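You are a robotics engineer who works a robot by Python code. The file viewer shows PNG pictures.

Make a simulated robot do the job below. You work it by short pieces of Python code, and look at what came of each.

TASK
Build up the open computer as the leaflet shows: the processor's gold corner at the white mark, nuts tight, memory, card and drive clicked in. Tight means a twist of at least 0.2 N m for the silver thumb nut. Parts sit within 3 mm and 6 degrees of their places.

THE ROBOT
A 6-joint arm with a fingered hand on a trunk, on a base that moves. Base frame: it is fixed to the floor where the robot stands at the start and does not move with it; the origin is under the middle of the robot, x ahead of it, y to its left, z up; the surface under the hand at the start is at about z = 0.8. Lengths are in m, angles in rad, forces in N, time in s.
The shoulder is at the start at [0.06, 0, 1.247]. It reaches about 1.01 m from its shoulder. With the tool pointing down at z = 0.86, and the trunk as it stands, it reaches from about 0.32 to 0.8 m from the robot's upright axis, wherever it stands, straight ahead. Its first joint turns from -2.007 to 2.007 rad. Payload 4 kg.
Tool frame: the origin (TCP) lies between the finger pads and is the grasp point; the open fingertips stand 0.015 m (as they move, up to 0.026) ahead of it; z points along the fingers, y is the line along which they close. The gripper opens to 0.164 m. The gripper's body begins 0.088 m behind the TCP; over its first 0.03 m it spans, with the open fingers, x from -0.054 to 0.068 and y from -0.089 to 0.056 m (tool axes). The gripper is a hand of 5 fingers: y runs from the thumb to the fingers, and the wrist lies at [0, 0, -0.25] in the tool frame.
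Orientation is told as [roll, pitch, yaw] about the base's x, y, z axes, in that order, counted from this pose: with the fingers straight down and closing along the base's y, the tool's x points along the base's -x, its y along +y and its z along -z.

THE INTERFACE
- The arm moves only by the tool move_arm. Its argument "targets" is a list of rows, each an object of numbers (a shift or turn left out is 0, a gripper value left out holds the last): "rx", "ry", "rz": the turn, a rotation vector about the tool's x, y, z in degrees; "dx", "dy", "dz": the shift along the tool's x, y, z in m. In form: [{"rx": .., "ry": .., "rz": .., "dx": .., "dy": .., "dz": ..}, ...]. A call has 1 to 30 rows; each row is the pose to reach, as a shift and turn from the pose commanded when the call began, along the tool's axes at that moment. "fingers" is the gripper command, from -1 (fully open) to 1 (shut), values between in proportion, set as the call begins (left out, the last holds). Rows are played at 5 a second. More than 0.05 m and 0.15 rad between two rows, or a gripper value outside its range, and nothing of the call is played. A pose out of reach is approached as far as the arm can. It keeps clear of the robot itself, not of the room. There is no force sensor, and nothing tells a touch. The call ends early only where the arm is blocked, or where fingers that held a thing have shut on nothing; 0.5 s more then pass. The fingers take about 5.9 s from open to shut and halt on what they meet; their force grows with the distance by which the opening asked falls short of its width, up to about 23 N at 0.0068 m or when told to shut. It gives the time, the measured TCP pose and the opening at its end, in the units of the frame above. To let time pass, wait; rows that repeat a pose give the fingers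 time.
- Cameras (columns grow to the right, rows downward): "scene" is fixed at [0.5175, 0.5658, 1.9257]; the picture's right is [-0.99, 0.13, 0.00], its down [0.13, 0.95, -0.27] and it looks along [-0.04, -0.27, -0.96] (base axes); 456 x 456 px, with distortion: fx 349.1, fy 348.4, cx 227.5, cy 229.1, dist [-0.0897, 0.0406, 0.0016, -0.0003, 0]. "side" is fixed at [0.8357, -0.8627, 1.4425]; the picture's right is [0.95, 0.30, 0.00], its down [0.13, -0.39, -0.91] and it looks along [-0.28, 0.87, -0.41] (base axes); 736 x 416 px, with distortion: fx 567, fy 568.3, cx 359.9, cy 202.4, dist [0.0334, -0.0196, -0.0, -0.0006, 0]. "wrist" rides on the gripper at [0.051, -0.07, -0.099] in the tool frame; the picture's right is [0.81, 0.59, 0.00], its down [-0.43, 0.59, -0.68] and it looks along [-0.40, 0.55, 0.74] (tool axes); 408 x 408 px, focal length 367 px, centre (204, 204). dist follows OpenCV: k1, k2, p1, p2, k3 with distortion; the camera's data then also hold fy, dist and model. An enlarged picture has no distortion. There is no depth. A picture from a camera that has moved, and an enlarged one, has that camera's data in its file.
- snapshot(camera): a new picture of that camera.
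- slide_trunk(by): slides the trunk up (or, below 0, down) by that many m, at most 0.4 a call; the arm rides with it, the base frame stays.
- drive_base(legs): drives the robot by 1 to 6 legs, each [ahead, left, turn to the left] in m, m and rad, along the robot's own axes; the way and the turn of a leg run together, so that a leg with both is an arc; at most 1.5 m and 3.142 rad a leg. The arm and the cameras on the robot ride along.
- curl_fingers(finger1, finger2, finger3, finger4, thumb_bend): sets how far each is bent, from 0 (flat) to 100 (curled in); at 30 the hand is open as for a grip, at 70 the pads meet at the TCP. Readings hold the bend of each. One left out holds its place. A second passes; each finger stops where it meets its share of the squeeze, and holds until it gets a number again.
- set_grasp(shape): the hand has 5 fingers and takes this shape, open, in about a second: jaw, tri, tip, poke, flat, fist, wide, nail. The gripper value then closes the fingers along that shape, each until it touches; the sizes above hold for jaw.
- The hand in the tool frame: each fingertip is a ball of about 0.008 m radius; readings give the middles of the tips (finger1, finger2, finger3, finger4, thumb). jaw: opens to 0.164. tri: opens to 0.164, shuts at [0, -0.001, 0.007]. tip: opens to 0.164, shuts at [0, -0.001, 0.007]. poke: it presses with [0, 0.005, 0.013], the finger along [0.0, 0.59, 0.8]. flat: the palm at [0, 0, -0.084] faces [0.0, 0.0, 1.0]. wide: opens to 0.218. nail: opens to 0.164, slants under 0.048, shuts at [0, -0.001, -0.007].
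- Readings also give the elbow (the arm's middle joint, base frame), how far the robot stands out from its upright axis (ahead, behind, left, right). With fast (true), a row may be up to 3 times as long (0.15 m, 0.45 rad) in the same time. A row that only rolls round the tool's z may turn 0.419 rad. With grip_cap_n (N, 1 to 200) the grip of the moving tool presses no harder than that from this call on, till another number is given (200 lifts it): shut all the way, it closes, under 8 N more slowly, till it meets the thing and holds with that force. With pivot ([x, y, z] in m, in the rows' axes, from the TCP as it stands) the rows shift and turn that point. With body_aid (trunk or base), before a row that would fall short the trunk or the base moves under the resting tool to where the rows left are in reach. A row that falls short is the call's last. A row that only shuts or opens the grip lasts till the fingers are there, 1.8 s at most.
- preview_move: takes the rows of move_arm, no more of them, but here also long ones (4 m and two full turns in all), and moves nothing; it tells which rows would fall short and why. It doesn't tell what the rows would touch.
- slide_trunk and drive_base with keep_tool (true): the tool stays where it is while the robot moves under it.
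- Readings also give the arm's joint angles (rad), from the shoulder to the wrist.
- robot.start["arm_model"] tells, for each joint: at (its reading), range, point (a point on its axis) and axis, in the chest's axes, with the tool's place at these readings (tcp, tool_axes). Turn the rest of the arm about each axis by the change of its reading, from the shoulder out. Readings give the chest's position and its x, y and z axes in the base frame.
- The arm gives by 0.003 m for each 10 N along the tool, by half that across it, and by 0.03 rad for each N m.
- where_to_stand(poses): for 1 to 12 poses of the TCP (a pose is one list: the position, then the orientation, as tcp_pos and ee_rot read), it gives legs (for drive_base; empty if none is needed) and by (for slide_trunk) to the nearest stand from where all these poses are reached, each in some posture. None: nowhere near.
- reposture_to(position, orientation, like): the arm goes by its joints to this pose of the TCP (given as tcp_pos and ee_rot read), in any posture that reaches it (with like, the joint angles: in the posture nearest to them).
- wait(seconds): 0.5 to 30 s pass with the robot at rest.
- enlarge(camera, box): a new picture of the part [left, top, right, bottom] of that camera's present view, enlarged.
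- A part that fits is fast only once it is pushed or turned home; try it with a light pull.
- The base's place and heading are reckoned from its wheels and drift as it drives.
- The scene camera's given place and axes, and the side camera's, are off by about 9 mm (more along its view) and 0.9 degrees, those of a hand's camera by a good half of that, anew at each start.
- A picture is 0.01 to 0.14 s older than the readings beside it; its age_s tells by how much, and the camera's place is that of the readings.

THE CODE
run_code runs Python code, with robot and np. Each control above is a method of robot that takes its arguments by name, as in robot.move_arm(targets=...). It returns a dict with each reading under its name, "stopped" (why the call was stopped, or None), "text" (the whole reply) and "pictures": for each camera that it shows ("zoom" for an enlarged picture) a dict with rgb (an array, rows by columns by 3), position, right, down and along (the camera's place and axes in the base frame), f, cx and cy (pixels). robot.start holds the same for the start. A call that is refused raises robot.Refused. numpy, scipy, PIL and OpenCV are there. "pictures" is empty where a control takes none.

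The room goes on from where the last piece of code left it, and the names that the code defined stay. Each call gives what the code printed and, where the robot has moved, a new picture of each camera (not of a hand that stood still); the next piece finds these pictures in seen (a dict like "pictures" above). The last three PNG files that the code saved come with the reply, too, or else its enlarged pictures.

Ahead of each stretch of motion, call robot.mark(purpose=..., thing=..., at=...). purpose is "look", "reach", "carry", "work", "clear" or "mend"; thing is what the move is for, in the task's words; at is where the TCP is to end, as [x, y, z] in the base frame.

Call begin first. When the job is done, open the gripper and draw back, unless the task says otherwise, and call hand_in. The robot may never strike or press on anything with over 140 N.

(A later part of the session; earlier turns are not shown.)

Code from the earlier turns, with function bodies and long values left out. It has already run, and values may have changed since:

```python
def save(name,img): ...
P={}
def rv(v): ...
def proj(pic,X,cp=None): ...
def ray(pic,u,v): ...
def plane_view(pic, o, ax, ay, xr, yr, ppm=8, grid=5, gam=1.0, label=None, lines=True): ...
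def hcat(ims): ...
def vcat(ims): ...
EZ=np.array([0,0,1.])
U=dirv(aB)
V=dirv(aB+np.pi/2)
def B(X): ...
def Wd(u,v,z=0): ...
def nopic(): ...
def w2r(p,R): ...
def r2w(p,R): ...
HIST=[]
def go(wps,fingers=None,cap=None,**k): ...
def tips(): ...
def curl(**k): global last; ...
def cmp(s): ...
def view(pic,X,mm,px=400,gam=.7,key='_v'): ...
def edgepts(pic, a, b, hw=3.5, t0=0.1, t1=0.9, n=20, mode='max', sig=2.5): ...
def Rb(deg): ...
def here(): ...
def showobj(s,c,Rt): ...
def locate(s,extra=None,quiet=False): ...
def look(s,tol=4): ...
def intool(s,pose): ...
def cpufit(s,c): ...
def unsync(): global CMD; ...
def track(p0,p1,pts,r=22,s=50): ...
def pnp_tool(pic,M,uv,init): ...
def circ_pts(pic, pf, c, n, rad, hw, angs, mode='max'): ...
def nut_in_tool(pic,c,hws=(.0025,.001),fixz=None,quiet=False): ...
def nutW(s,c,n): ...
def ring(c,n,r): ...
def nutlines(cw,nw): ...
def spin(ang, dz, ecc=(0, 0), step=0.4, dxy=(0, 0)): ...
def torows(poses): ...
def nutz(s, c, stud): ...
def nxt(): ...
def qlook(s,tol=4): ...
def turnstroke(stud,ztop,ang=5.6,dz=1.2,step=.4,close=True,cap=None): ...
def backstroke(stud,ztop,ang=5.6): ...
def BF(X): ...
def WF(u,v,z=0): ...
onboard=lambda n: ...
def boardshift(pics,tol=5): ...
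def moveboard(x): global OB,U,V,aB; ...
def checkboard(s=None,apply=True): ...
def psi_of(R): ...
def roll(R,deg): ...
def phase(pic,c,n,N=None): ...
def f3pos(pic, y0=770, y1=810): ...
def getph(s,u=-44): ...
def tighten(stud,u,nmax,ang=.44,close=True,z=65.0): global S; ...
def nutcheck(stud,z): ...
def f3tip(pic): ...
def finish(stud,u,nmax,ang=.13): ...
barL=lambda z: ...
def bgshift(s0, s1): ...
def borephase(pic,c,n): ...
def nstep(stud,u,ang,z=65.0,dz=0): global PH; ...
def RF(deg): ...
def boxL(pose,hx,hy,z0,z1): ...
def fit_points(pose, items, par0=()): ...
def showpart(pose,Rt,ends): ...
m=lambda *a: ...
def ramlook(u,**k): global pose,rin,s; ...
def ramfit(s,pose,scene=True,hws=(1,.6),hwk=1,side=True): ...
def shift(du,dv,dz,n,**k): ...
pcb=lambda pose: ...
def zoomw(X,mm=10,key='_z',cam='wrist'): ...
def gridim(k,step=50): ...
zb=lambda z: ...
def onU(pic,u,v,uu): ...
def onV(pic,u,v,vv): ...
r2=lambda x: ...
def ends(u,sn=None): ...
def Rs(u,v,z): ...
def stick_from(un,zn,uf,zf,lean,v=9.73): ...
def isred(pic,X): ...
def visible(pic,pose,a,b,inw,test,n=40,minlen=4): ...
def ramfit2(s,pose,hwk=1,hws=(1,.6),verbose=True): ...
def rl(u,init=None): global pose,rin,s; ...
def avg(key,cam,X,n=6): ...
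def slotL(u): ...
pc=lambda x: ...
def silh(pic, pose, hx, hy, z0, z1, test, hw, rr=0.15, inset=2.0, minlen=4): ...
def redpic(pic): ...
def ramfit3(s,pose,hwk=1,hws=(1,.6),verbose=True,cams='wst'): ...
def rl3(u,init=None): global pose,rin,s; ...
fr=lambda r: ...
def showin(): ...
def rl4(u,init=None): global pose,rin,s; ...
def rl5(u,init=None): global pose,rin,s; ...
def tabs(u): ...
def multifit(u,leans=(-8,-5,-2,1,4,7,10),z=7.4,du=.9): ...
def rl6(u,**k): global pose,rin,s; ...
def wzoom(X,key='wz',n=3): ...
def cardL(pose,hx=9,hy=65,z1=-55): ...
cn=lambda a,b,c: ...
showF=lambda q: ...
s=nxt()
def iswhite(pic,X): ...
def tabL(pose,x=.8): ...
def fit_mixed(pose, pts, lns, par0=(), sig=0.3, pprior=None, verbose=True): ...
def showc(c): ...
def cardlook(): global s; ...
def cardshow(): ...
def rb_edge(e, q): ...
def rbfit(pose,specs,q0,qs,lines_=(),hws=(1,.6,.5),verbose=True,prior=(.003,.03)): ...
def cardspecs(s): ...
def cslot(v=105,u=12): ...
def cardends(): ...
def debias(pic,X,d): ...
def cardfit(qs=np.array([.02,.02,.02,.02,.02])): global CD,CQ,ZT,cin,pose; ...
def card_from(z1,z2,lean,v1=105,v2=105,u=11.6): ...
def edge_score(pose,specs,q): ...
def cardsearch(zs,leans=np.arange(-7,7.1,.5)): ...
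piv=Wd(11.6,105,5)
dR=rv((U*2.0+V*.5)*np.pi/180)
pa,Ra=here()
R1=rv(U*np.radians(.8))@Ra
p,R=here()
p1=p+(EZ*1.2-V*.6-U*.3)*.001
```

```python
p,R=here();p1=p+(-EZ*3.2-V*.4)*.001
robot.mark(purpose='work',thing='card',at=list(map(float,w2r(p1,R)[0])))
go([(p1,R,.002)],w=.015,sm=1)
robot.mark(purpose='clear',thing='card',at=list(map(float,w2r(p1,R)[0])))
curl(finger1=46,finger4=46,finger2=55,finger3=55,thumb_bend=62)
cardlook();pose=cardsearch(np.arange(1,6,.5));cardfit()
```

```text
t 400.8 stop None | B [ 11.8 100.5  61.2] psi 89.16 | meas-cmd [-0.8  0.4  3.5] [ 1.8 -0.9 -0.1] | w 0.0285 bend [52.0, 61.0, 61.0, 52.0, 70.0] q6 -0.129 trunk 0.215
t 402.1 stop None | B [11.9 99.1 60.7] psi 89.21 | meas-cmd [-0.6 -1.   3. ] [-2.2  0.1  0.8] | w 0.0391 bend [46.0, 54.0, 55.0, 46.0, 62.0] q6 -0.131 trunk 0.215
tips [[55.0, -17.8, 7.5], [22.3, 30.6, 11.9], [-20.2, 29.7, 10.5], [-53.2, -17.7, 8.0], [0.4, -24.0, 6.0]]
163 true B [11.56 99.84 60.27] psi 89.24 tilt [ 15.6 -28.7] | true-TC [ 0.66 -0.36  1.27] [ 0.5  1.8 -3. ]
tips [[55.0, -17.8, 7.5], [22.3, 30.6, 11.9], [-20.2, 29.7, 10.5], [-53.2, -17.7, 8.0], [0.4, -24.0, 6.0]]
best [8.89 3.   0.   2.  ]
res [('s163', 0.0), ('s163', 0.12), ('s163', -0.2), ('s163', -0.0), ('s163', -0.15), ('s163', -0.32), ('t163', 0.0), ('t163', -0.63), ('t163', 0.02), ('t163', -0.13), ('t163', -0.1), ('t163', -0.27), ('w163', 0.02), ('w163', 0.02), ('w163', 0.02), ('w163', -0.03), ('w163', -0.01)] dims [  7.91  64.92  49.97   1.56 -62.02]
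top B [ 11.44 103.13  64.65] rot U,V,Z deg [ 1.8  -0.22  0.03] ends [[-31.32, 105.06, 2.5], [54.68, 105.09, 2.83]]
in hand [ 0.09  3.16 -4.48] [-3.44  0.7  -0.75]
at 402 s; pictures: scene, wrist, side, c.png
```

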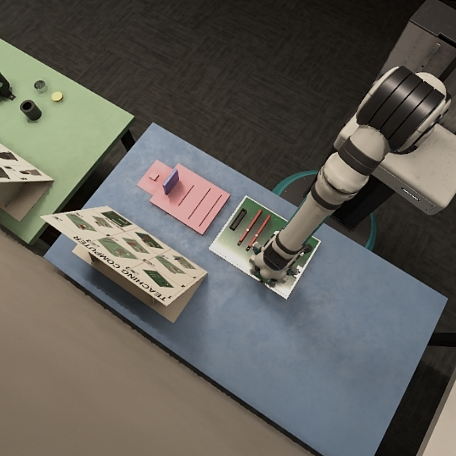

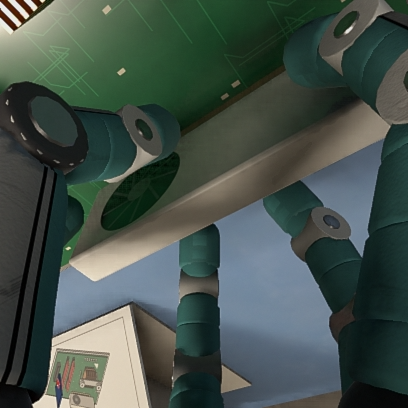

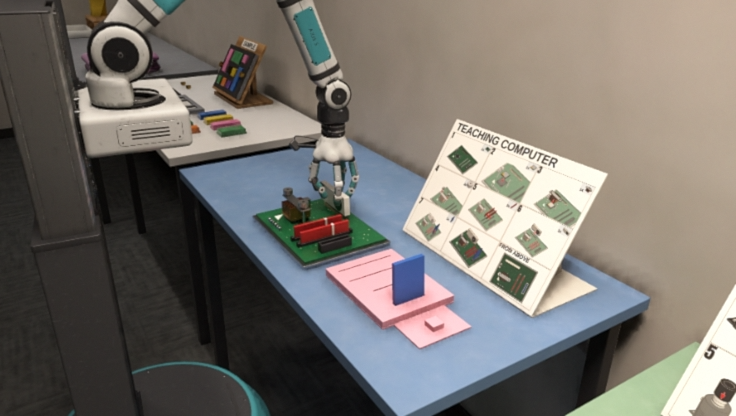

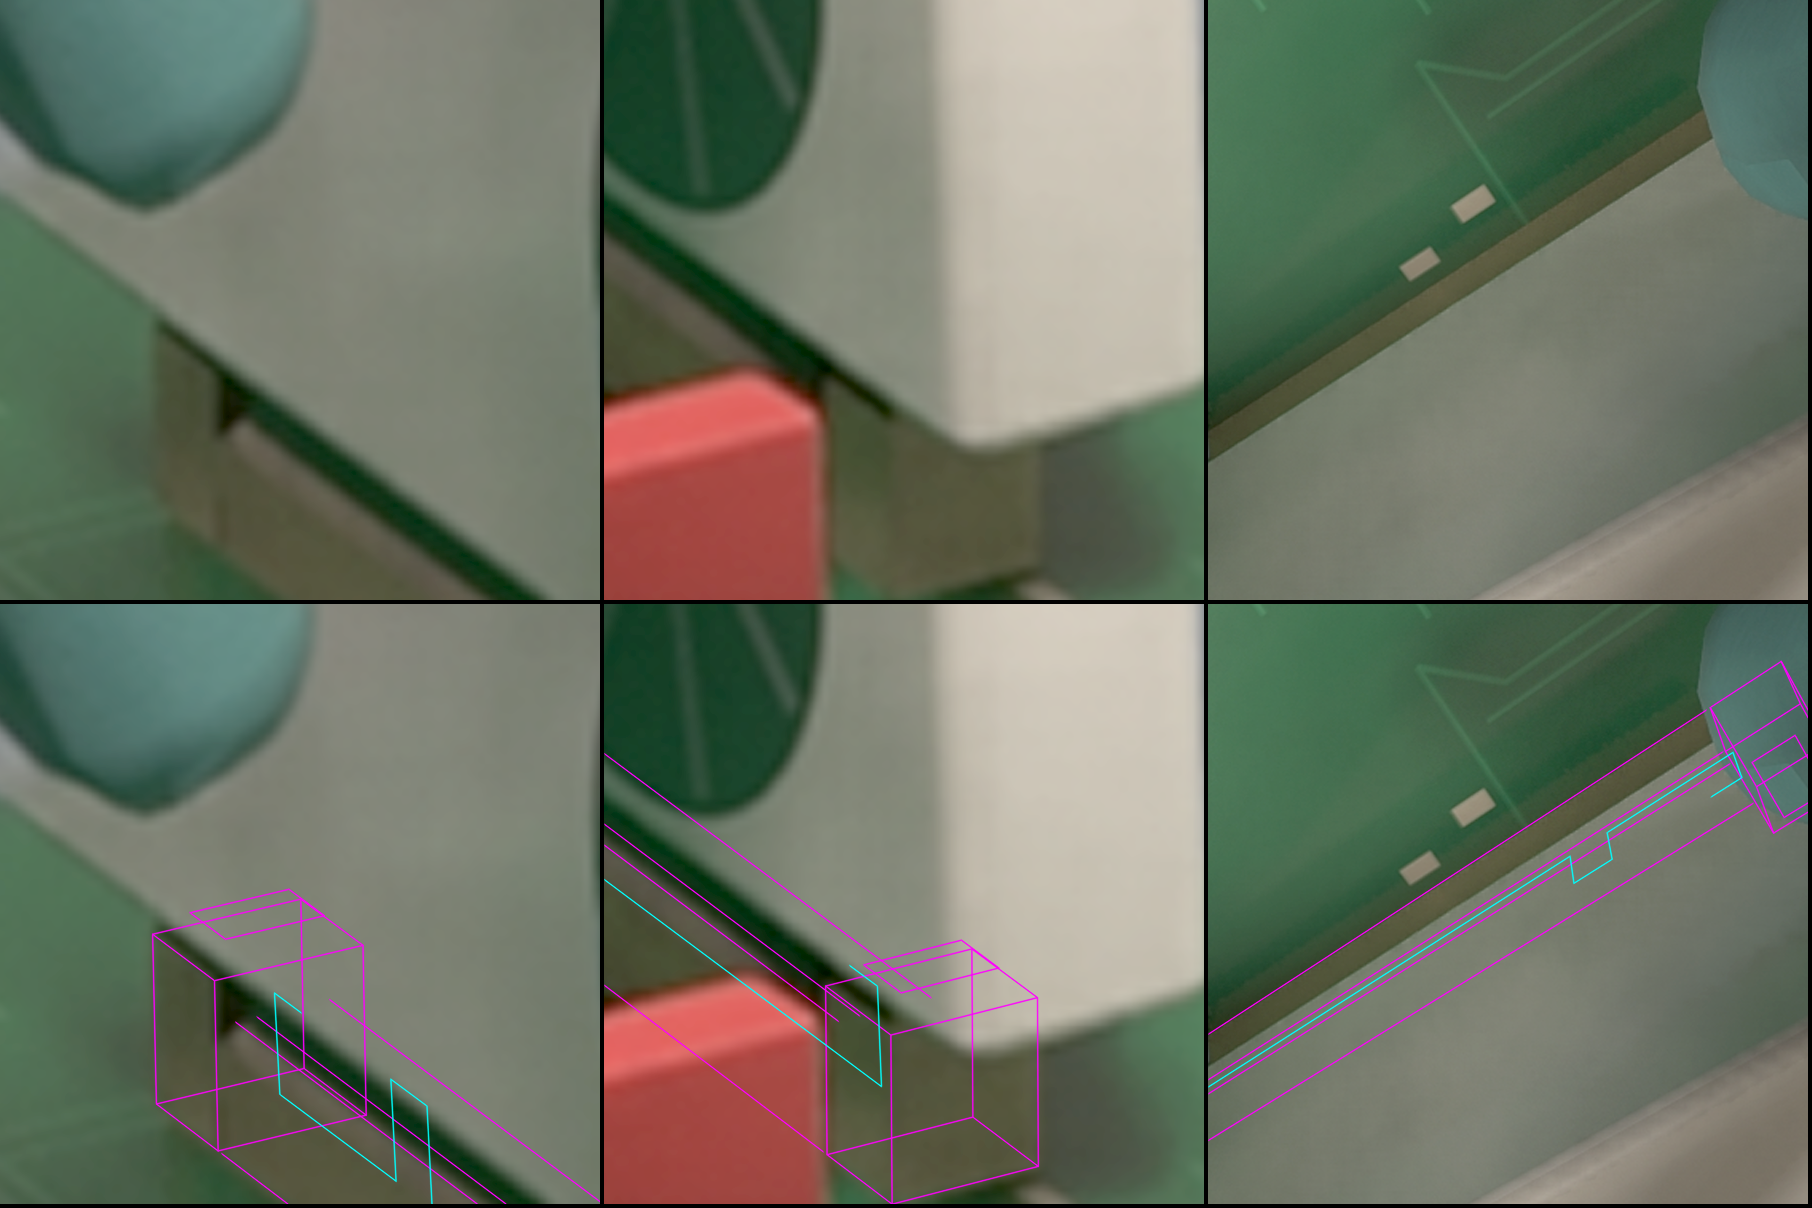

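```python
for k in range(128,164):
    try: cmp(str(k))
    except Exception as e: print(k,e)
Bm=np.stack([U,V,EZ])
for h in HIST[-22:]:
    r=h[1];tc=h[2];p=np.array(r['tcp_pos']);print(r['clock'],np.round(B(r2w(*tc)[0]),1),np.round(Bm@(p-tc[0])*1000,1),r['trunk travel left (down, up)'])
nopic()
```

```text
128 true B [100.98  10.74  37.41] psi 179.98 tilt [-1.4  2.1] | true-TC [ 1.08 -1.77  0.41] [ 2.1  1.5 -0.4]
129 true B [101.52  14.41  37.13] psi -179.95 tilt [-1.7  1.1] | true-TC [ 1.59 -0.09  0.13] [1.1 1.7 0.8]
130 true B [101.27  13.36  38.55] psi -179.95 tilt [-1.2  2.3] | true-TC [ 0.95 -0.35 -1.24] [2.2 1.3 0.9]
131 true B [322.28  32.31  50.27] psi -179.99 tilt [191.3  -0.2] | true-TC [ 0.93 -2.45 -0.9 ] [-0.2 -0.5 -3.5]
132 true B [319.2   32.48  31.61] psi -179.51 tilt [190.3   0.7] | true-TC [ 0.39 -2.42  0.55] [-1.1  0.1  1.2]
133 true B [134.12  10.49  51.7 ] psi -179.97 tilt [91.7 -2.5] | true-TC [ 1.15 -2.    0.95] [-2.6  1.  -1.6]
134 true B [134.73  10.64  49.08] psi 179.65 tilt [ 26.6 -37.9] | true-TC [ 1.3  -0.96  2.03] [ 1.5 -4.9  0.8]
135 true B [133.64  10.22  44.21] psi 179.74 tilt [ 26.5 -37. ] | true-TC [ 0.41 -0.71  0.77] [ 7.5 -0.1  4.4]
136 true B [134.19  10.06  38.23] psi 179.64 tilt [ 27.9 -36.3] | true-TC [ 0.26 -0.82  2.29] [ 8.3 -1.6 -0.6]
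137 true B [132.05   8.22  36.49] psi 179.86 tilt [ 57.2 -47. ] | true-TC [-0.01 -2.74  3.42] [ 0.9  2.  -4.9]
138 true B [136.09   8.49  37.58] psi -179.75 tilt [-30.8 -37.3] | true-TC [-0.16 -2.99  1.3 ] [ 0.5 -5.7 -2.8]
139 true B [137.12   9.06  39.24] psi -179.74 tilt [-85.5 -36. ] | true-TC [ 0.54 -2.42 -1.04] [ 1.8 -3.2 -2.7]
140 true B [136.44   8.66  41.24] psi -179.70 tilt [-88.  -21.7] | true-TC [ 0.45 -1.62 -0.45] [-4.9 -0.8 -3.2]
141 true B [136.18   8.19  37.76] psi -179.15 tilt [-92.6 -14.5] | true-TC [ 0.4  -2.13  3.87] [3.1 4.1 2.6]
142 true B [136.12   9.92  36.4 ] psi 179.72 tilt [-90.8 -58.3] | true-TC [ 0.03 -2.9   3.32] [3.  2.  0.3]
143 true B [135.25  27.57  63.49] psi 179.90 tilt [-3.   1.3] | true-TC [ 0.55 -1.73  0.49] [ 1.3  3.  -1.7]
144 true B [134.28  30.08  55.61] psi -180.00 tilt [-0.5 -5.2] | true-TC [ 0.75 -2.2   5.62] [-5.2  0.4  0. ]
145 true B [136.73  30.3   54.71] psi 179.97 tilt [-2.5 -0.8] | true-TC [ 0.99 -2.    9.22] [-0.9  2.5 -0.6]
146 true B [134.58   9.78  58.65] psi 179.88 tilt [-1.9  1. ] | true-TC [ 0.99 -2.22  0.65] [ 1.   1.9 -2.1]
147 true B [135.09  11.09  37.12] psi 179.91 tilt [-3.2  0.9] | true-TC [ 1.52 -0.91  0.77] [ 1.9  5.2 -3.6]
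148 true B [134.32  10.45  38.89] psi 179.93 tilt [-3.8  0.4] | true-TC [ 1.86 -1.54 -1.26] [ 1.4  5.8 -3.3]
149 true B [377.47  32.67  84.01] psi -180.00 tilt [237.1   0.8] | true-TC [ 1.09 -1.99  0.72] [ 0.7  4.9 -3.4]
150 true B [370.53  34.93  56.86] psi -179.59 tilt [241.9   6. ] | true-TC [-0.02  0.43  1.13] [4.8 5.  1.2]
151 true B [359.02  33.08  72.31] psi -179.61 tilt [137.6   1. ] | true-TC [ 0.57 -1.51  0.64] [-0.2  6.5  0.3]
152 true B [ 14.72 108.35  77.32] psi 91.31 tilt [-27.6 -95.2] | true-TC [ 0.99 -0.14 -0.05] [ 1.  -2.   3.3]
153 true B [ 14.56 106.8   74.43] psi 89.79 tilt [-13.6 -85.2] | true-TC [ 1.27 -0.47 -0.26] [ 3.1 -0.2 -1.8]
154 true B [ 14.28 107.31  71.82] psi 90.28 tilt [-12.2 -86.8] | true-TC [ 1.09 -0.06  1.13] [ 1.6 -0.8  2.3]
155 true B [ 13.87 107.55  65.74] psi 90.28 tilt [-13.3 -86. ] | true-TC [0.67 0.33 2.55] [2.5 0.3 2.3]
156 true B [ 14.26 108.61  66.51] psi 90.23 tilt [-12.2 -81.2] | true-TC [1.05 1.41 3.32] [ 7.3 -0.9  1.4]
157 true B [ 14.46 105.39  63.87] psi 89.95 tilt [ -5.3 -76.4] | true-TC [2.46 2.14 6.14] [12.   2.4 -2.7]
158 true B [ 12.12 103.61  60.28] psi 89.55 tilt [ 27.3 -75.1] | true-TC [3.09 2.63 7.04] [13.5 -6.1 -2.9]
159 true B [ 12.11 103.61  60.29] psi 89.55 tilt [ 27.3 -75.2] | true-TC [3.08 2.63 7.05] [13.4 -6.1 -2.8]
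160 true B [ 12.4  102.96  58.95] psi 89.41 tilt [ 17.5 -43.1] | true-TC [2.88 3.94 8.58] [10.7 -5.3 -5.7]
161 true B [ 12.74 100.66  60.52] psi 89.18 tilt [ 16.6 -24.6] | true-TC [ 1.55 -0.54 -0.48] [ 4.6  0.9 -4.1]
162 true B [ 12.51 100.48  60.92] psi 89.16 tilt [ 16.8 -26. ] | true-TC [ 1.61 -0.12 -1.28] [ 3.3  0.7 -4.4]
163 true B [11.56 99.84 60.27] psi 89.24 tilt [ 15.6 -28.7] | true-TC [ 0.66 -0.36  1.27] [ 0.5  1.8 -3. ]
351.1 [134.8  18.3  63. ] [-0.4 -2.6  1.7] [-0.775, 0.215]
354.2 [134.7  29.3  63. ] [-0.3 -1.5  0.1] [-0.775, 0.215]
357.1 [133.6  32.3  50. ] [ 0.1 -2.6  8.3] [-0.775, 0.215]
359.0 [135.8  32.3  45.5] [-0.2 -1.2  9.8] [-0.775, 0.215]
361.2 [135.7  32.   59. ] [ 1.8 -0.8  0.9] [-0.775, 0.215]
362.9 [133.6  12.   58. ] [ 0.7 -3.1  0.6] [-0.775, 0.215]
365.3 [133.6  12.   36.3] [ 2.2 -0.2  0.3] [-0.775, 0.215]
368.3 [132.5  12.   40.1] [ 2.7 -2.2 -1.3] [-0.775, 0.215]
369.5 [132.   12.   36.6] [2.4 0.2 2.8] [-0.775, 0.215]
374.5 [376.4  34.7  83.3] [ 1.5 -0.8  0.8] [-0.775, 0.215]
377.6 [370.5  34.5  55.7] [1.1 0.7 0.1] [-0.775, 0.215]
380.7 [358.5  34.6  71.7] [ 0.6 -1.5  0.6] [-0.775, 0.215]
386.0 [ 13.7 108.5  77.4] [ 1.8 -1.   0.5] [-0.775, 0.215]
387.4 [ 13.3 107.3  74.7] [ 0.8 -0.   0.1] [-0.775, 0.215]
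388.9 [ 13.2 107.4  70.7] [1.3 0.  0.7] [-0.775, 0.215]
391.1 [ 13.2 107.2  63.2] [1.  0.  1.2] [-0.775, 0.215]
394.9 [ 12.  103.3  57.7] [2.1 2.3 7. ] [-0.775, 0.215]
396.8 [  9.  101.   53.2] [2.7 2.9 5.9] [-0.775, 0.215]
397.9 [ 9.5 99.1 50.4] [2.8 3.4 8.7] [-0.775, 0.215]
399.4 [ 11.2 101.2  61. ] [ 2.2 -1.3 -1. ] [-0.775, 0.215]
400.2 [ 10.9 100.6  62.2] [ 1.7 -0.3 -1.2] [-0.775, 0.215]
400.8 [ 10.9 100.2  59. ] [0.9 0.3 2.2] [-0.775, 0.215]
at 402 s; pictures: n.png
```

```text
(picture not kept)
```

```python
for h in HIST[-22:-17]: print(h[1]['clock'],np.round(np.array(h[1]['fingertips'])*1000,1).tolist())
avg('sA','side',Wd(118,10,20),4);avg('tA','scene',Wd(135,10,20),4)
save('a.png',P[view('sA',Wd(130,10,20),95,1400,gam=.6,key='_a')]['rgb'][300:1100])
```

```text
351.1 [[37.1, -12.3, 5.9], [9.1, 15.5, 5.9], [-9.8, 14.4, 7.1], [-38.6, -12.3, 7.6], [-0.4, -13.9, 7.0]]
354.2 [[10.0, -4.1, 12.3], [5.8, 6.8, 10.3], [-6.1, 4.3, 9.6], [-13.5, -5.2, 8.1], [-0.2, -6.0, 6.8]]
357.1 [[11.9, -2.9, 10.1], [5.2, 7.4, 11.0], [-6.6, 4.2, 10.4], [-14.3, -4.7, 7.0], [0.7, -6.3, 4.6]]
359.0 [[11.9, -2.9, 10.1], [5.2, 7.4, 11.0], [-6.1, 4.2, 8.5], [-15.1, -4.5, 6.2], [0.7, -6.3, 4.6]]
361.2 [[11.9, -2.9, 10.1], [3.2, 5.5, 10.5], [-8.2, 3.6, 10.1], [-15.1, -4.5, 6.2], [0.0, -5.8, 4.8]]
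at 402 s; pictures: a.png
```

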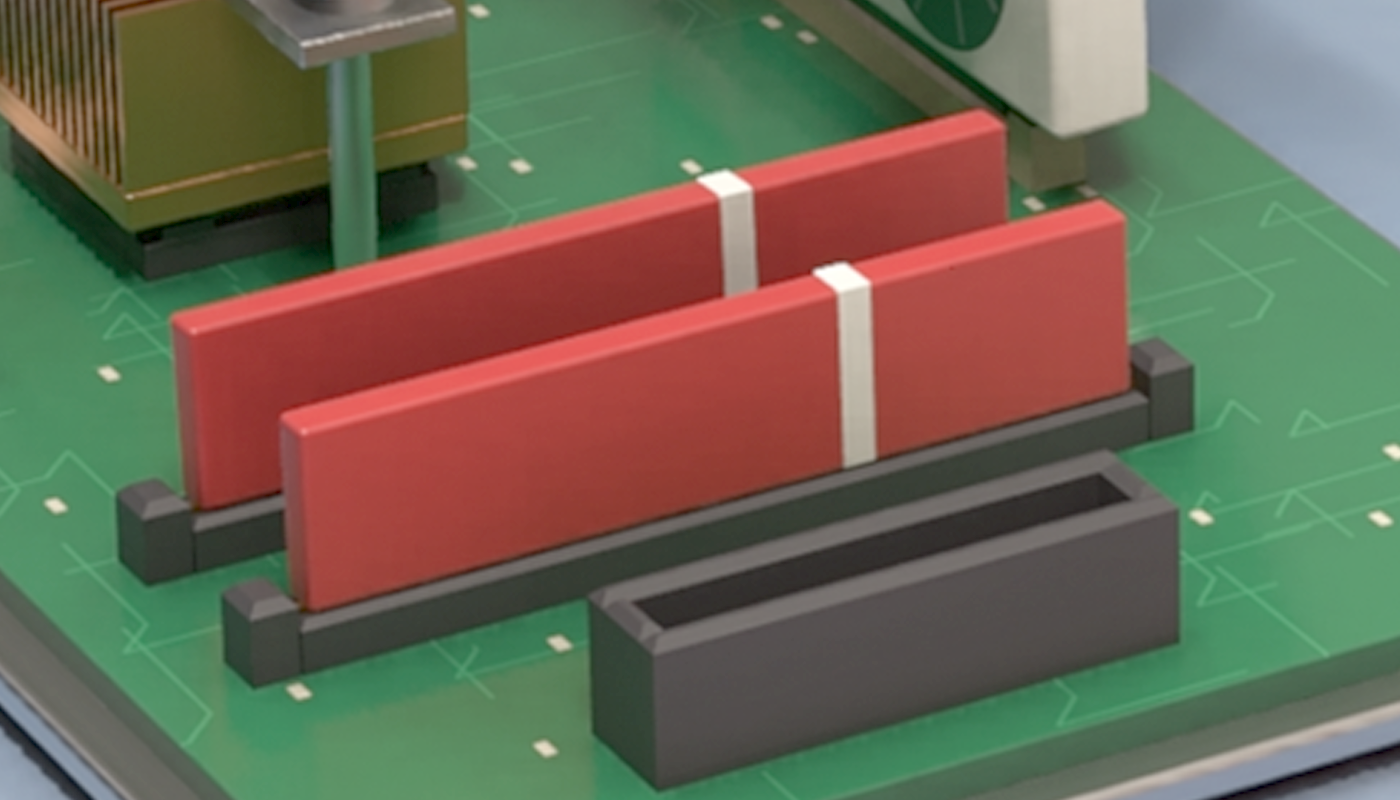

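```python
cardpose=pose
print([k for k in P if k[0] in 'st' and k[1:].isdigit() and int(k[1:])>120])
save('a.png',P[view('tA',Wd(135,10,20),95,1200,gam=.6,key='_a')]['rgb'])
```

```text
['s121', 't121', 's122', 't122', 's123', 't123', 's124', 't124', 's125', 't125', 's126', 't126', 's127', 't127', 's128', 't128', 's129', 't129', 's130', 't130', 's131', 't131', 's132', 't132', 's133', 't133', 's134', 't134', 's135', 't135', 's136', 't136', 's137', 't137', 's138', 't138', 's139', 't139', 's140', 't140', 's141', 't141', 's142', 't142', 's143', 't143', 's144', 't144', 's145', 't145', 's147', 't147', 's148', 't148', 's149', 't149', 's150', 't150', 's151', 't151', 's152', 't152', 's153', 't153', 's154', 't154', 's155', 't155', 's156', 't156', 's157', 't157', 's158', 't158', 's159', 't159', 's160', 't160', 's161', 't161', 's162', 't162', 's163', 't163']
at 402 s; pictures: a.png
```

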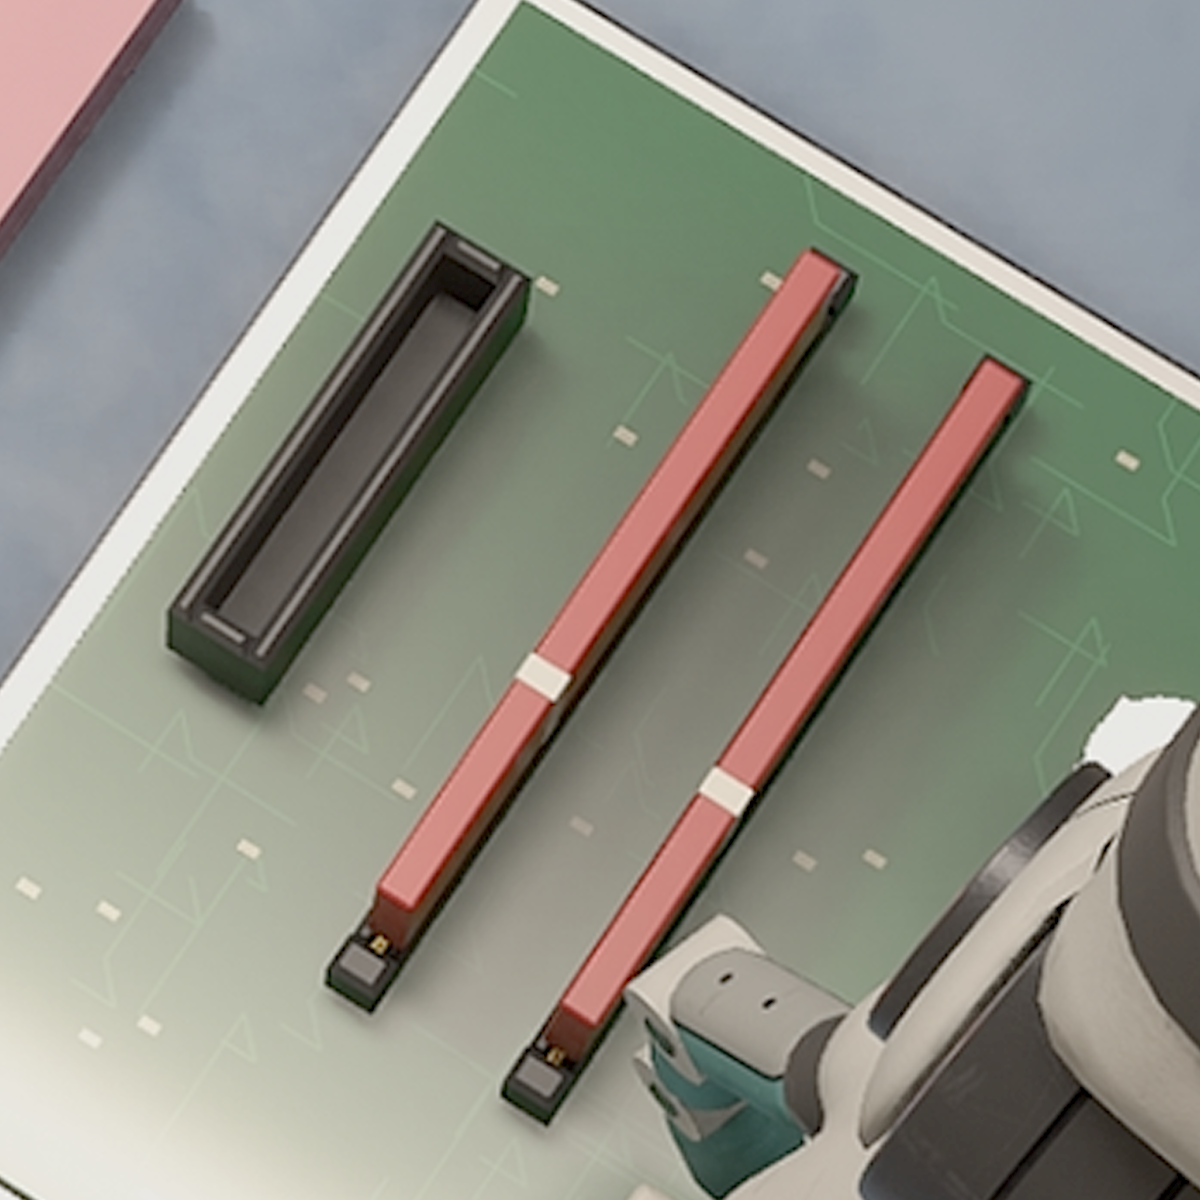

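```python
def endv(pic,u,v0,v1): return plane_view(pic,Wd(u+3.5,0,0),V,EZ,(v0,v1),(0,40),ppm=14,grid=2,gam=.6)
rows=[]
for u,ks in[(134.8,['s145','s147','s148','sA']),(101.8,['s127','s129','s130','sA'])]:
    rows.append(hcat([endv(k,u,-60,-44) for k in ks]+[endv(k,u,62,78) for k in ks]))
save('a.png',vcat(rows))
for u,ks in[(134.8,['s144','s145','s147','s148','sA']),(101.8,['s125','s126','s127','s128','s129','s130','sA'])]:
    for k in ks:
        o=[]
        for (v0,v1) in[(-50,-42),(60,68)]:
            for z in(8.8,):
                pts=edgepts(k,proj(k,Wd(u+3.5,v0,z)),proj(k,Wd(u+3.5,v1,z)),hw=5,n=6)
                X=[];
                for q in pts:
                    c,d=ray(k,*q);t=((Wd(u+3.5,0,0)-c)@U)/(d@U);X.append(B(c+t*d)[2])
                o.append(round(float(np.median(X)),2) if X else None)
        print(u,k,o)
```

```text
134.8 s144 [9.26, 9.24]
134.8 s145 [7.93, 8.88]
134.8 s147 [7.91, 8.6]
134.8 s148 [7.89, 8.65]
134.8 sA [7.9, 8.93]
101.8 s125 [8.02, 8.94]
101.8 s126 [7.96, 9.43]
101.8 s127 [8.13, 8.04]
101.8 s128 [8.12, 8.01]
101.8 s129 [8.04, 8.85]
101.8 s130 [8.08, 7.98]
101.8 sA [7.95, 8.28]
at 402 s; pictures: a.png
```

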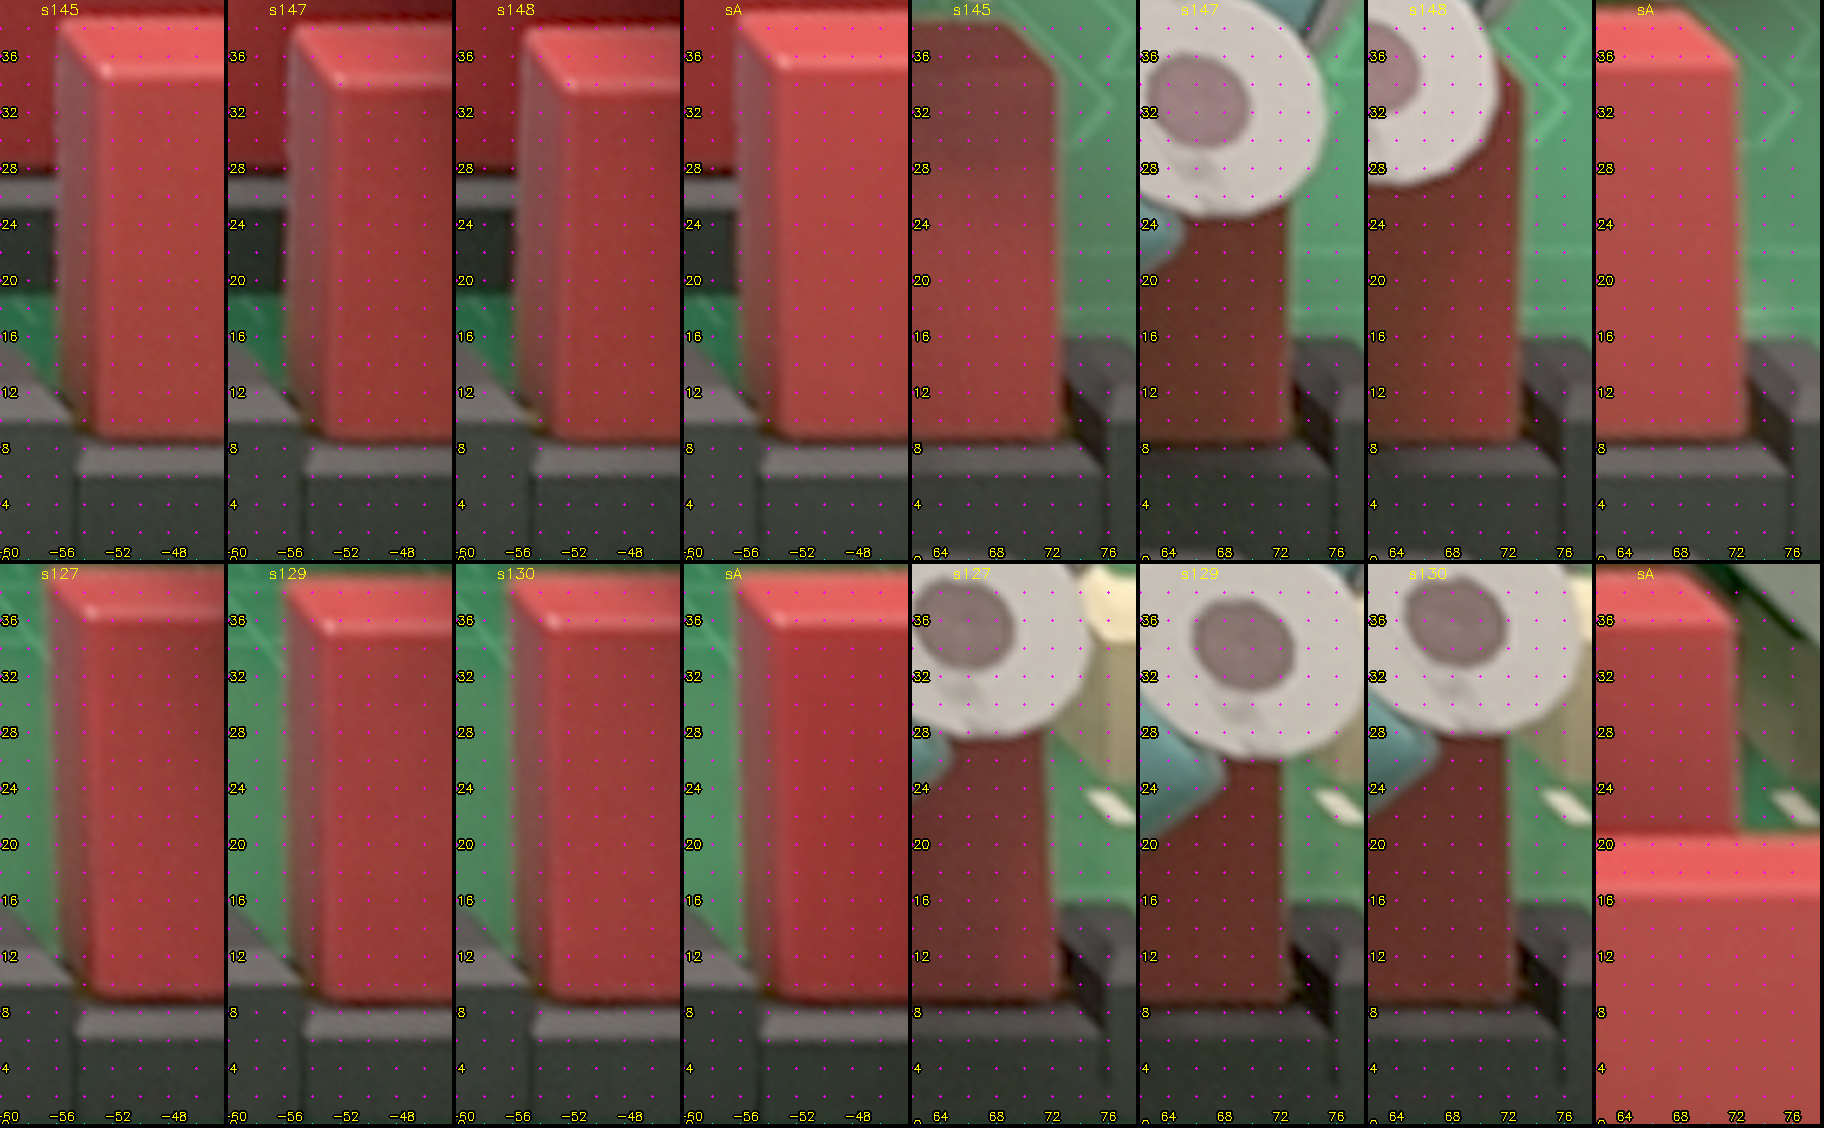

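```python
ks=['s159','s160','s161','s162','s163']
r1=hcat([plane_view(k,Wd(76.6,0,0),V,EZ,(93,117),(6,24),ppm=15,grid=2,gam=.8) for k in ks])
r0=hcat([plane_view(k,Wd(76.6,0,0),V,EZ,(93,117),(56,72),ppm=15,grid=2,gam=.8) for k in ks])
r2_=hcat([plane_view(k,Wd(0,97,0),U,EZ,(-48,-24),(4,22),ppm=15,grid=2,gam=.6) for k in ks])
r3_=hcat([plane_view(k,Wd(0,97,0),U,EZ,(40,64),(4,22),ppm=15,grid=2,gam=.6) for k in ks])
save('a.png',vcat([r0,r1,r2_,r3_]))
```

```text
at 402 s; pictures: a.png
```

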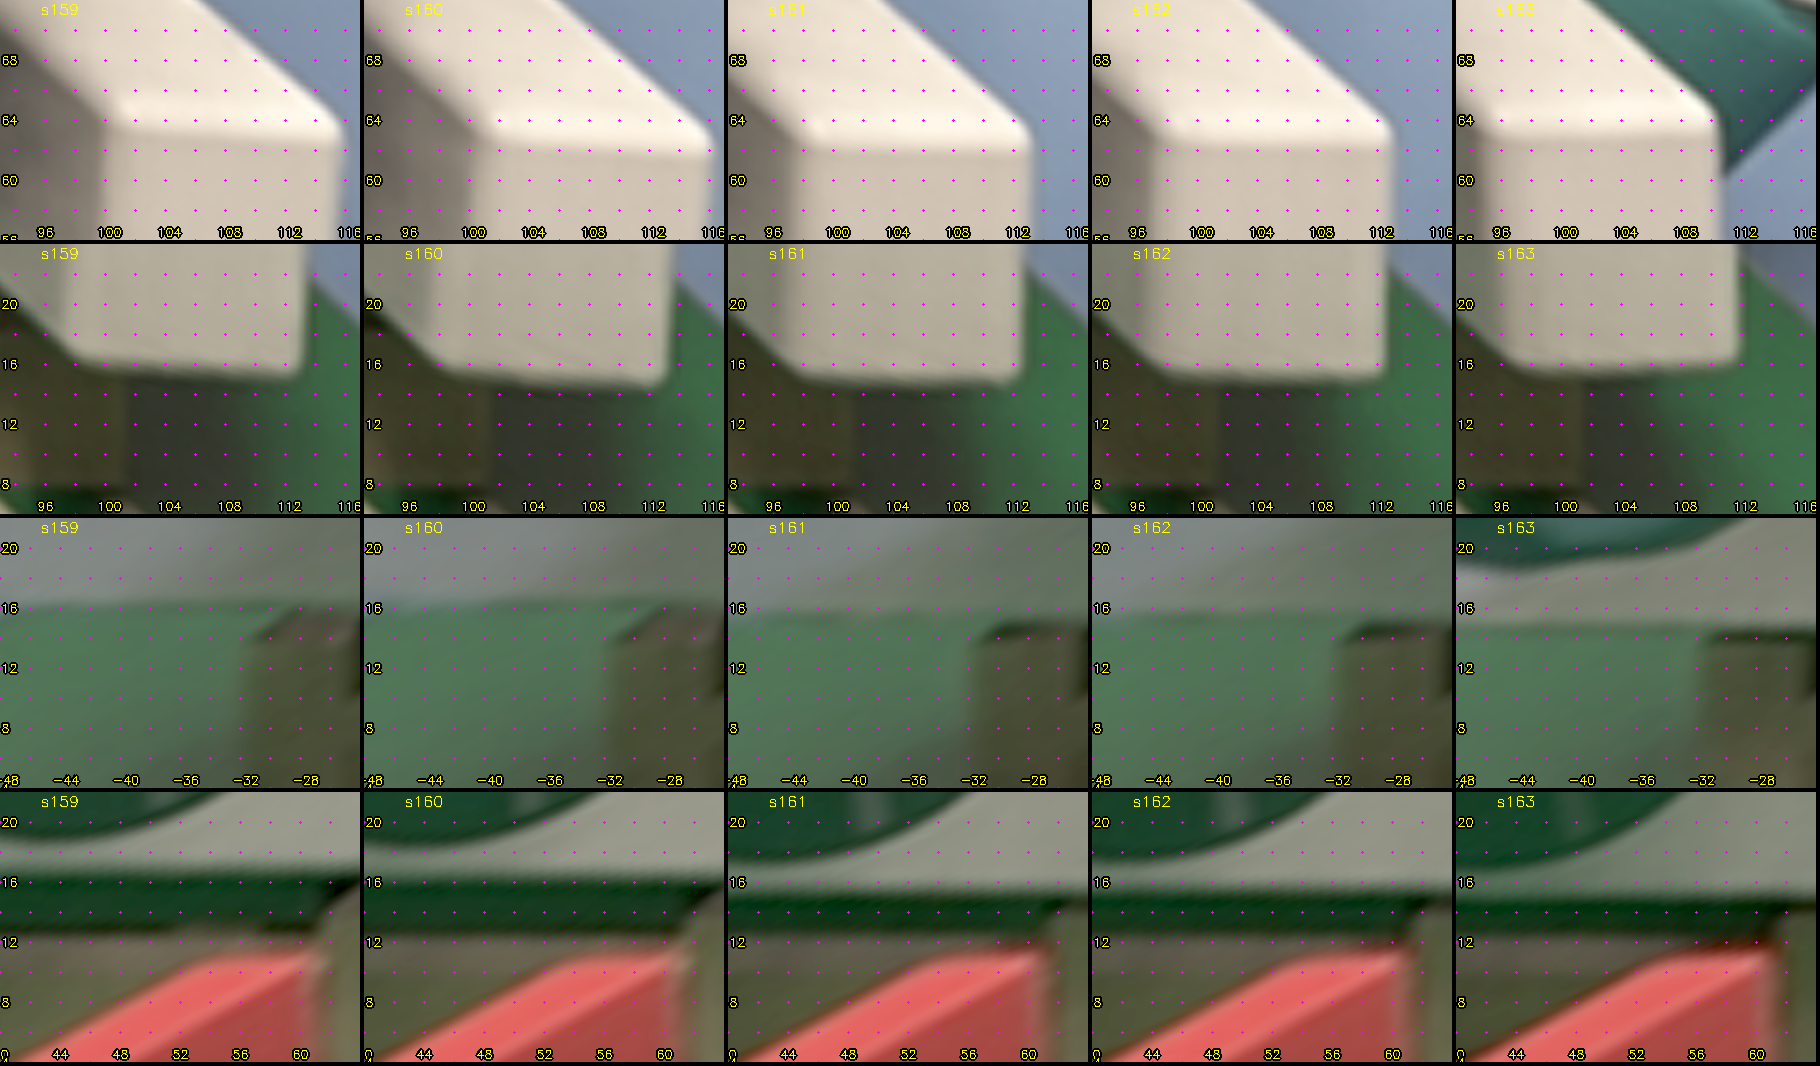

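```python
OFF=[1.0,-0.25,0.6];unsync();p,R=here()
pA=Wd(13,100.5,86);pB=Wd(32,101.3,89);R1=Rb(90)
robot.mark(purpose='reach',thing='card',at=list(map(float,w2r(pB,R1)[0])))
go([(pA,R1,.012)],sm=1.5)
go([(pB,R1,.002)],fingers=1,sm=2);tips()
cardlook();pose=cardsearch(np.arange(1,6,.5));cardfit()
save('c.png',hcat([P[view('s'+s,Wd(25,104,65),40,700,key='_a')]['rgb'],P[view('w'+s,Wd(30,104,65),40,700,key='_b')]['rgb']]))
```

```text
t 404.0 stop None | B [11.8 99.4 66.3] psi 99.79 | meas-cmd [ -1.2  -1.1 -19.7] [ 1654.  -1638.5    28.7] | w 0.0391 bend [46.0, 55.0, 55.0, 46.0, 62.0] q6 -0.517 trunk 0.215
t 410.2 stop None | B [12.3 89.8 76.8] psi 98.94 | meas-cmd [-19.6 -11.7 -12.2] [ 1652.2 -1652.3     2.8] | w 0.0203 bend [70.0, 73.0, 68.0, 54.0, 67.0] q6 -0.539 trunk 0.215
tips [[10.2, -3.3, 3.9], [6.2, 5.8, -1.2], [2.5, 14.7, 8.0], [-40.5, -14.1, 4.3], [0.5, -4.8, 2.2]]
164 true B [12.3  89.84 76.81] psi 98.94 tilt [-514.4 -504.9] | true-TC [-18.57 -11.94 -11.59] [ 1652.2 -1652.3     2.8]
tips [[10.2, -3.3, 3.9], [6.2, 5.8, -1.2], [2.5, 14.7, 8.0], [-40.5, -14.1, 4.3], [0.5, -4.8, 2.2]]
best [ 3.15  2.5  -0.5   0.  ]
res [('s164', -0.02), ('s164', -0.13), ('s164', -0.01), ('s164', 0.16), ('s164', -0.2), ('s164', -0.15), ('t164', 0.56), ('t164', -0.39), ('t164', -0.18), ('t164', 0.43), ('t164', -0.15), ('t164', -0.23), ('w164', 0.19), ('w164', -0.1), ('w164', -0.01), ('w164', 0.18), ('w164', -0.23)] dims [  7.93  64.9   49.97   1.56 -62.02]
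top B [ 10.96 104.92  63.95] rot U,V,Z deg [-0.21 -0.96  0.5 ] ends [[-30.99, 104.32, 1.22], [55.0, 105.08, 2.67]]
in hand [-2.7  19.57  1.98] [-32.39 -33.6   -1.44]
at 410 s; pictures: scene, wrist, side, c.png
```

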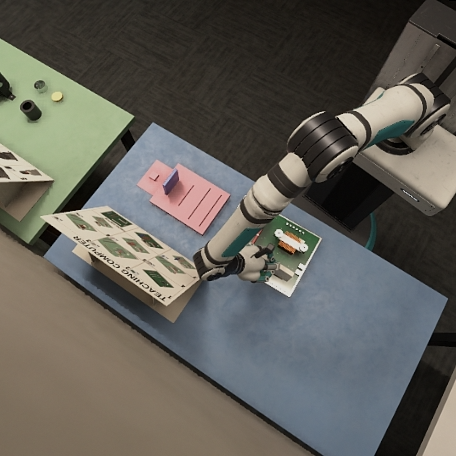

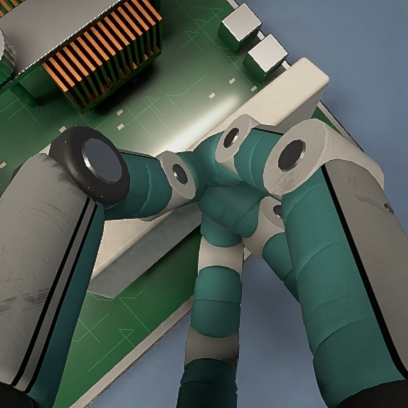

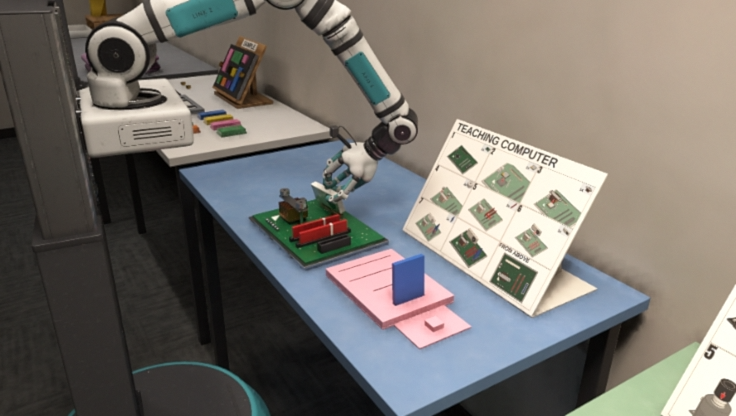

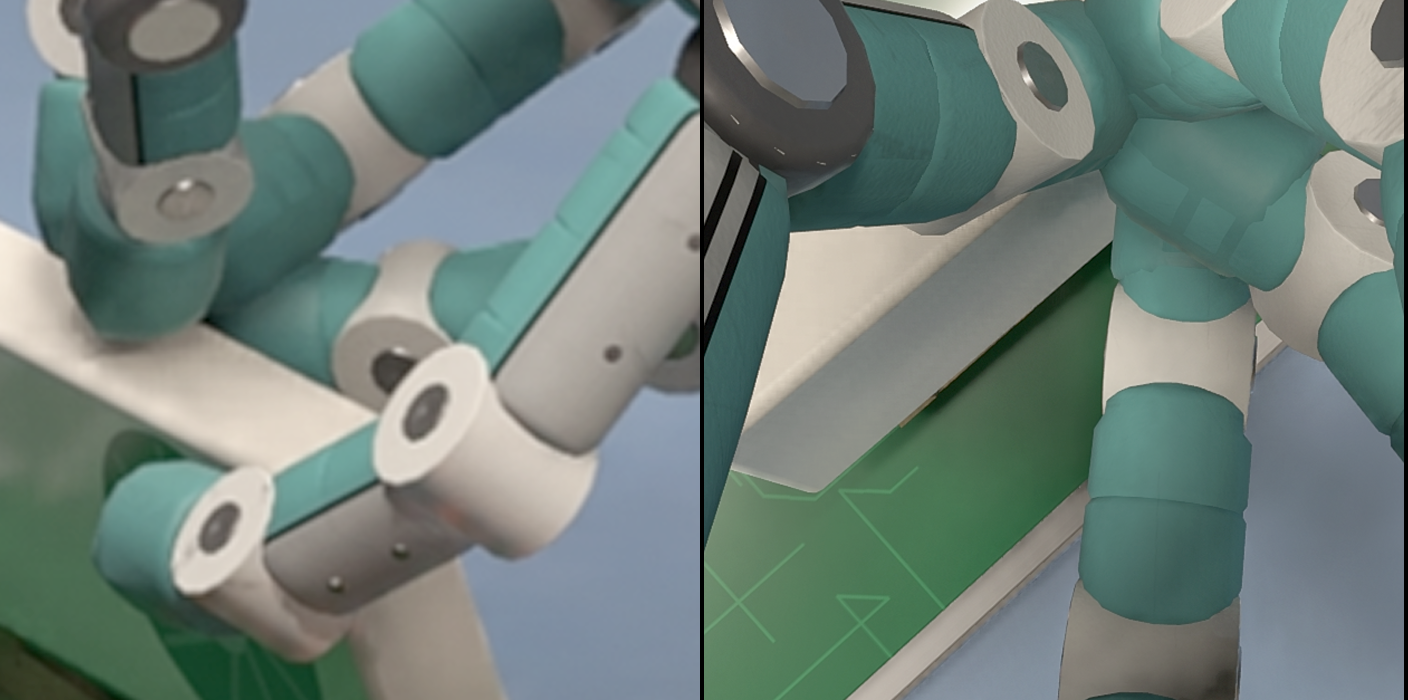

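```python
print(HIST[-2][1]['text']);print(HIST[-1][1]['text'])
avg('sB','side',Wd(15,90,45),3);avg('tB','scene',Wd(15,80,45),3)
save('a.png',P[view('sB',Wd(15,80,45),95,1400,gam=.7,key='_a')]['rgb'][200:1200])
save('b.png',P[view('tB',Wd(15,80,45),110,1200,gam=.7,key='_a')]['rgb'])
print(P['w164']['rgb'].shape);save('c.png',P['w164']['rgb'])
```

```text
clock: 404.0
tcp_pos: [0.3551, 0.3888, 0.881]
ee_rot: [-0.659, 0.518, -0.898]
grip_width: 0.0391
shape: fingers
bend: [46.0, 55.0, 55.0, 46.0, 62.0]
fingertips: [[0.055, -0.0178, 0.0075], [0.0231, 0.0314, 0.0067], [-0.0238, 0.0308, 0.0073], [-0.0532, -0.0177, 0.008], [0.0004, -0.024, 0.006]]
joint angles: [0.248, 1.138, 0.0, 1.377, 0.29, 1.405, -0.517]
elbow: [0.2996, 0.2765, 1.3592]
out of reach, approached as far as the arm can: row 7 (row 7: joint 5 at its end (1 is at the shoulder); short by 0.001 m and 0.07 rad)
joints allow a turn about the tool's z of: [3.491, -2.443]
trunk travel left (down, up): [-0.775, 0.215]
robot x, y, heading: [-0.038, 0.0704, 0.755]
stands out: [0.715, 0.348, 0.308, 0.308]
chest position: [-0.037, 0.0741, 1.2464]
chest axes: [[0.73, 0.6834, -0.002], [-0.6834, 0.73, -0.0003], [0.0012, 0.0016, 1.0]]
clock: 410.2
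tcp_pos: [0.3493, 0.3812, 0.8915]
ee_rot: [-0.641, 0.526, -0.905]
grip_width: 0.0203
shape: jaw
bend: [70.0, 73.0, 68.0, 54.0, 67.0]
fingertips: [[0.0102, -0.0033, 0.0039], [0.0062, 0.0058, -0.0012], [0.0025, 0.0147, 0.008], [-0.0405, -0.0141, 0.0043], [0.0005, -0.0048, 0.0022]]
joint angles: [0.265, 1.084, 0.0, 1.456, 0.302, 1.368, -0.539]
elbow: [0.2966, 0.2676, 1.3773]
joints allow a turn about the tool's z of: [3.491, -2.443]
trunk travel left (down, up): [-0.775, 0.215]
robot x, y, heading: [-0.038, 0.0705, 0.755]
stands out: [0.701, 0.348, 0.308, 0.308]
chest position: [-0.0353, 0.0765, 1.2467]
chest axes: [[0.7299, 0.6835, -0.0042], [-0.6835, 0.7299, -0.0004], [0.0027, 0.0032, 1.0]]
(1224, 1224, 3)
at 410 s; pictures: a.png, b.png, c.png
```

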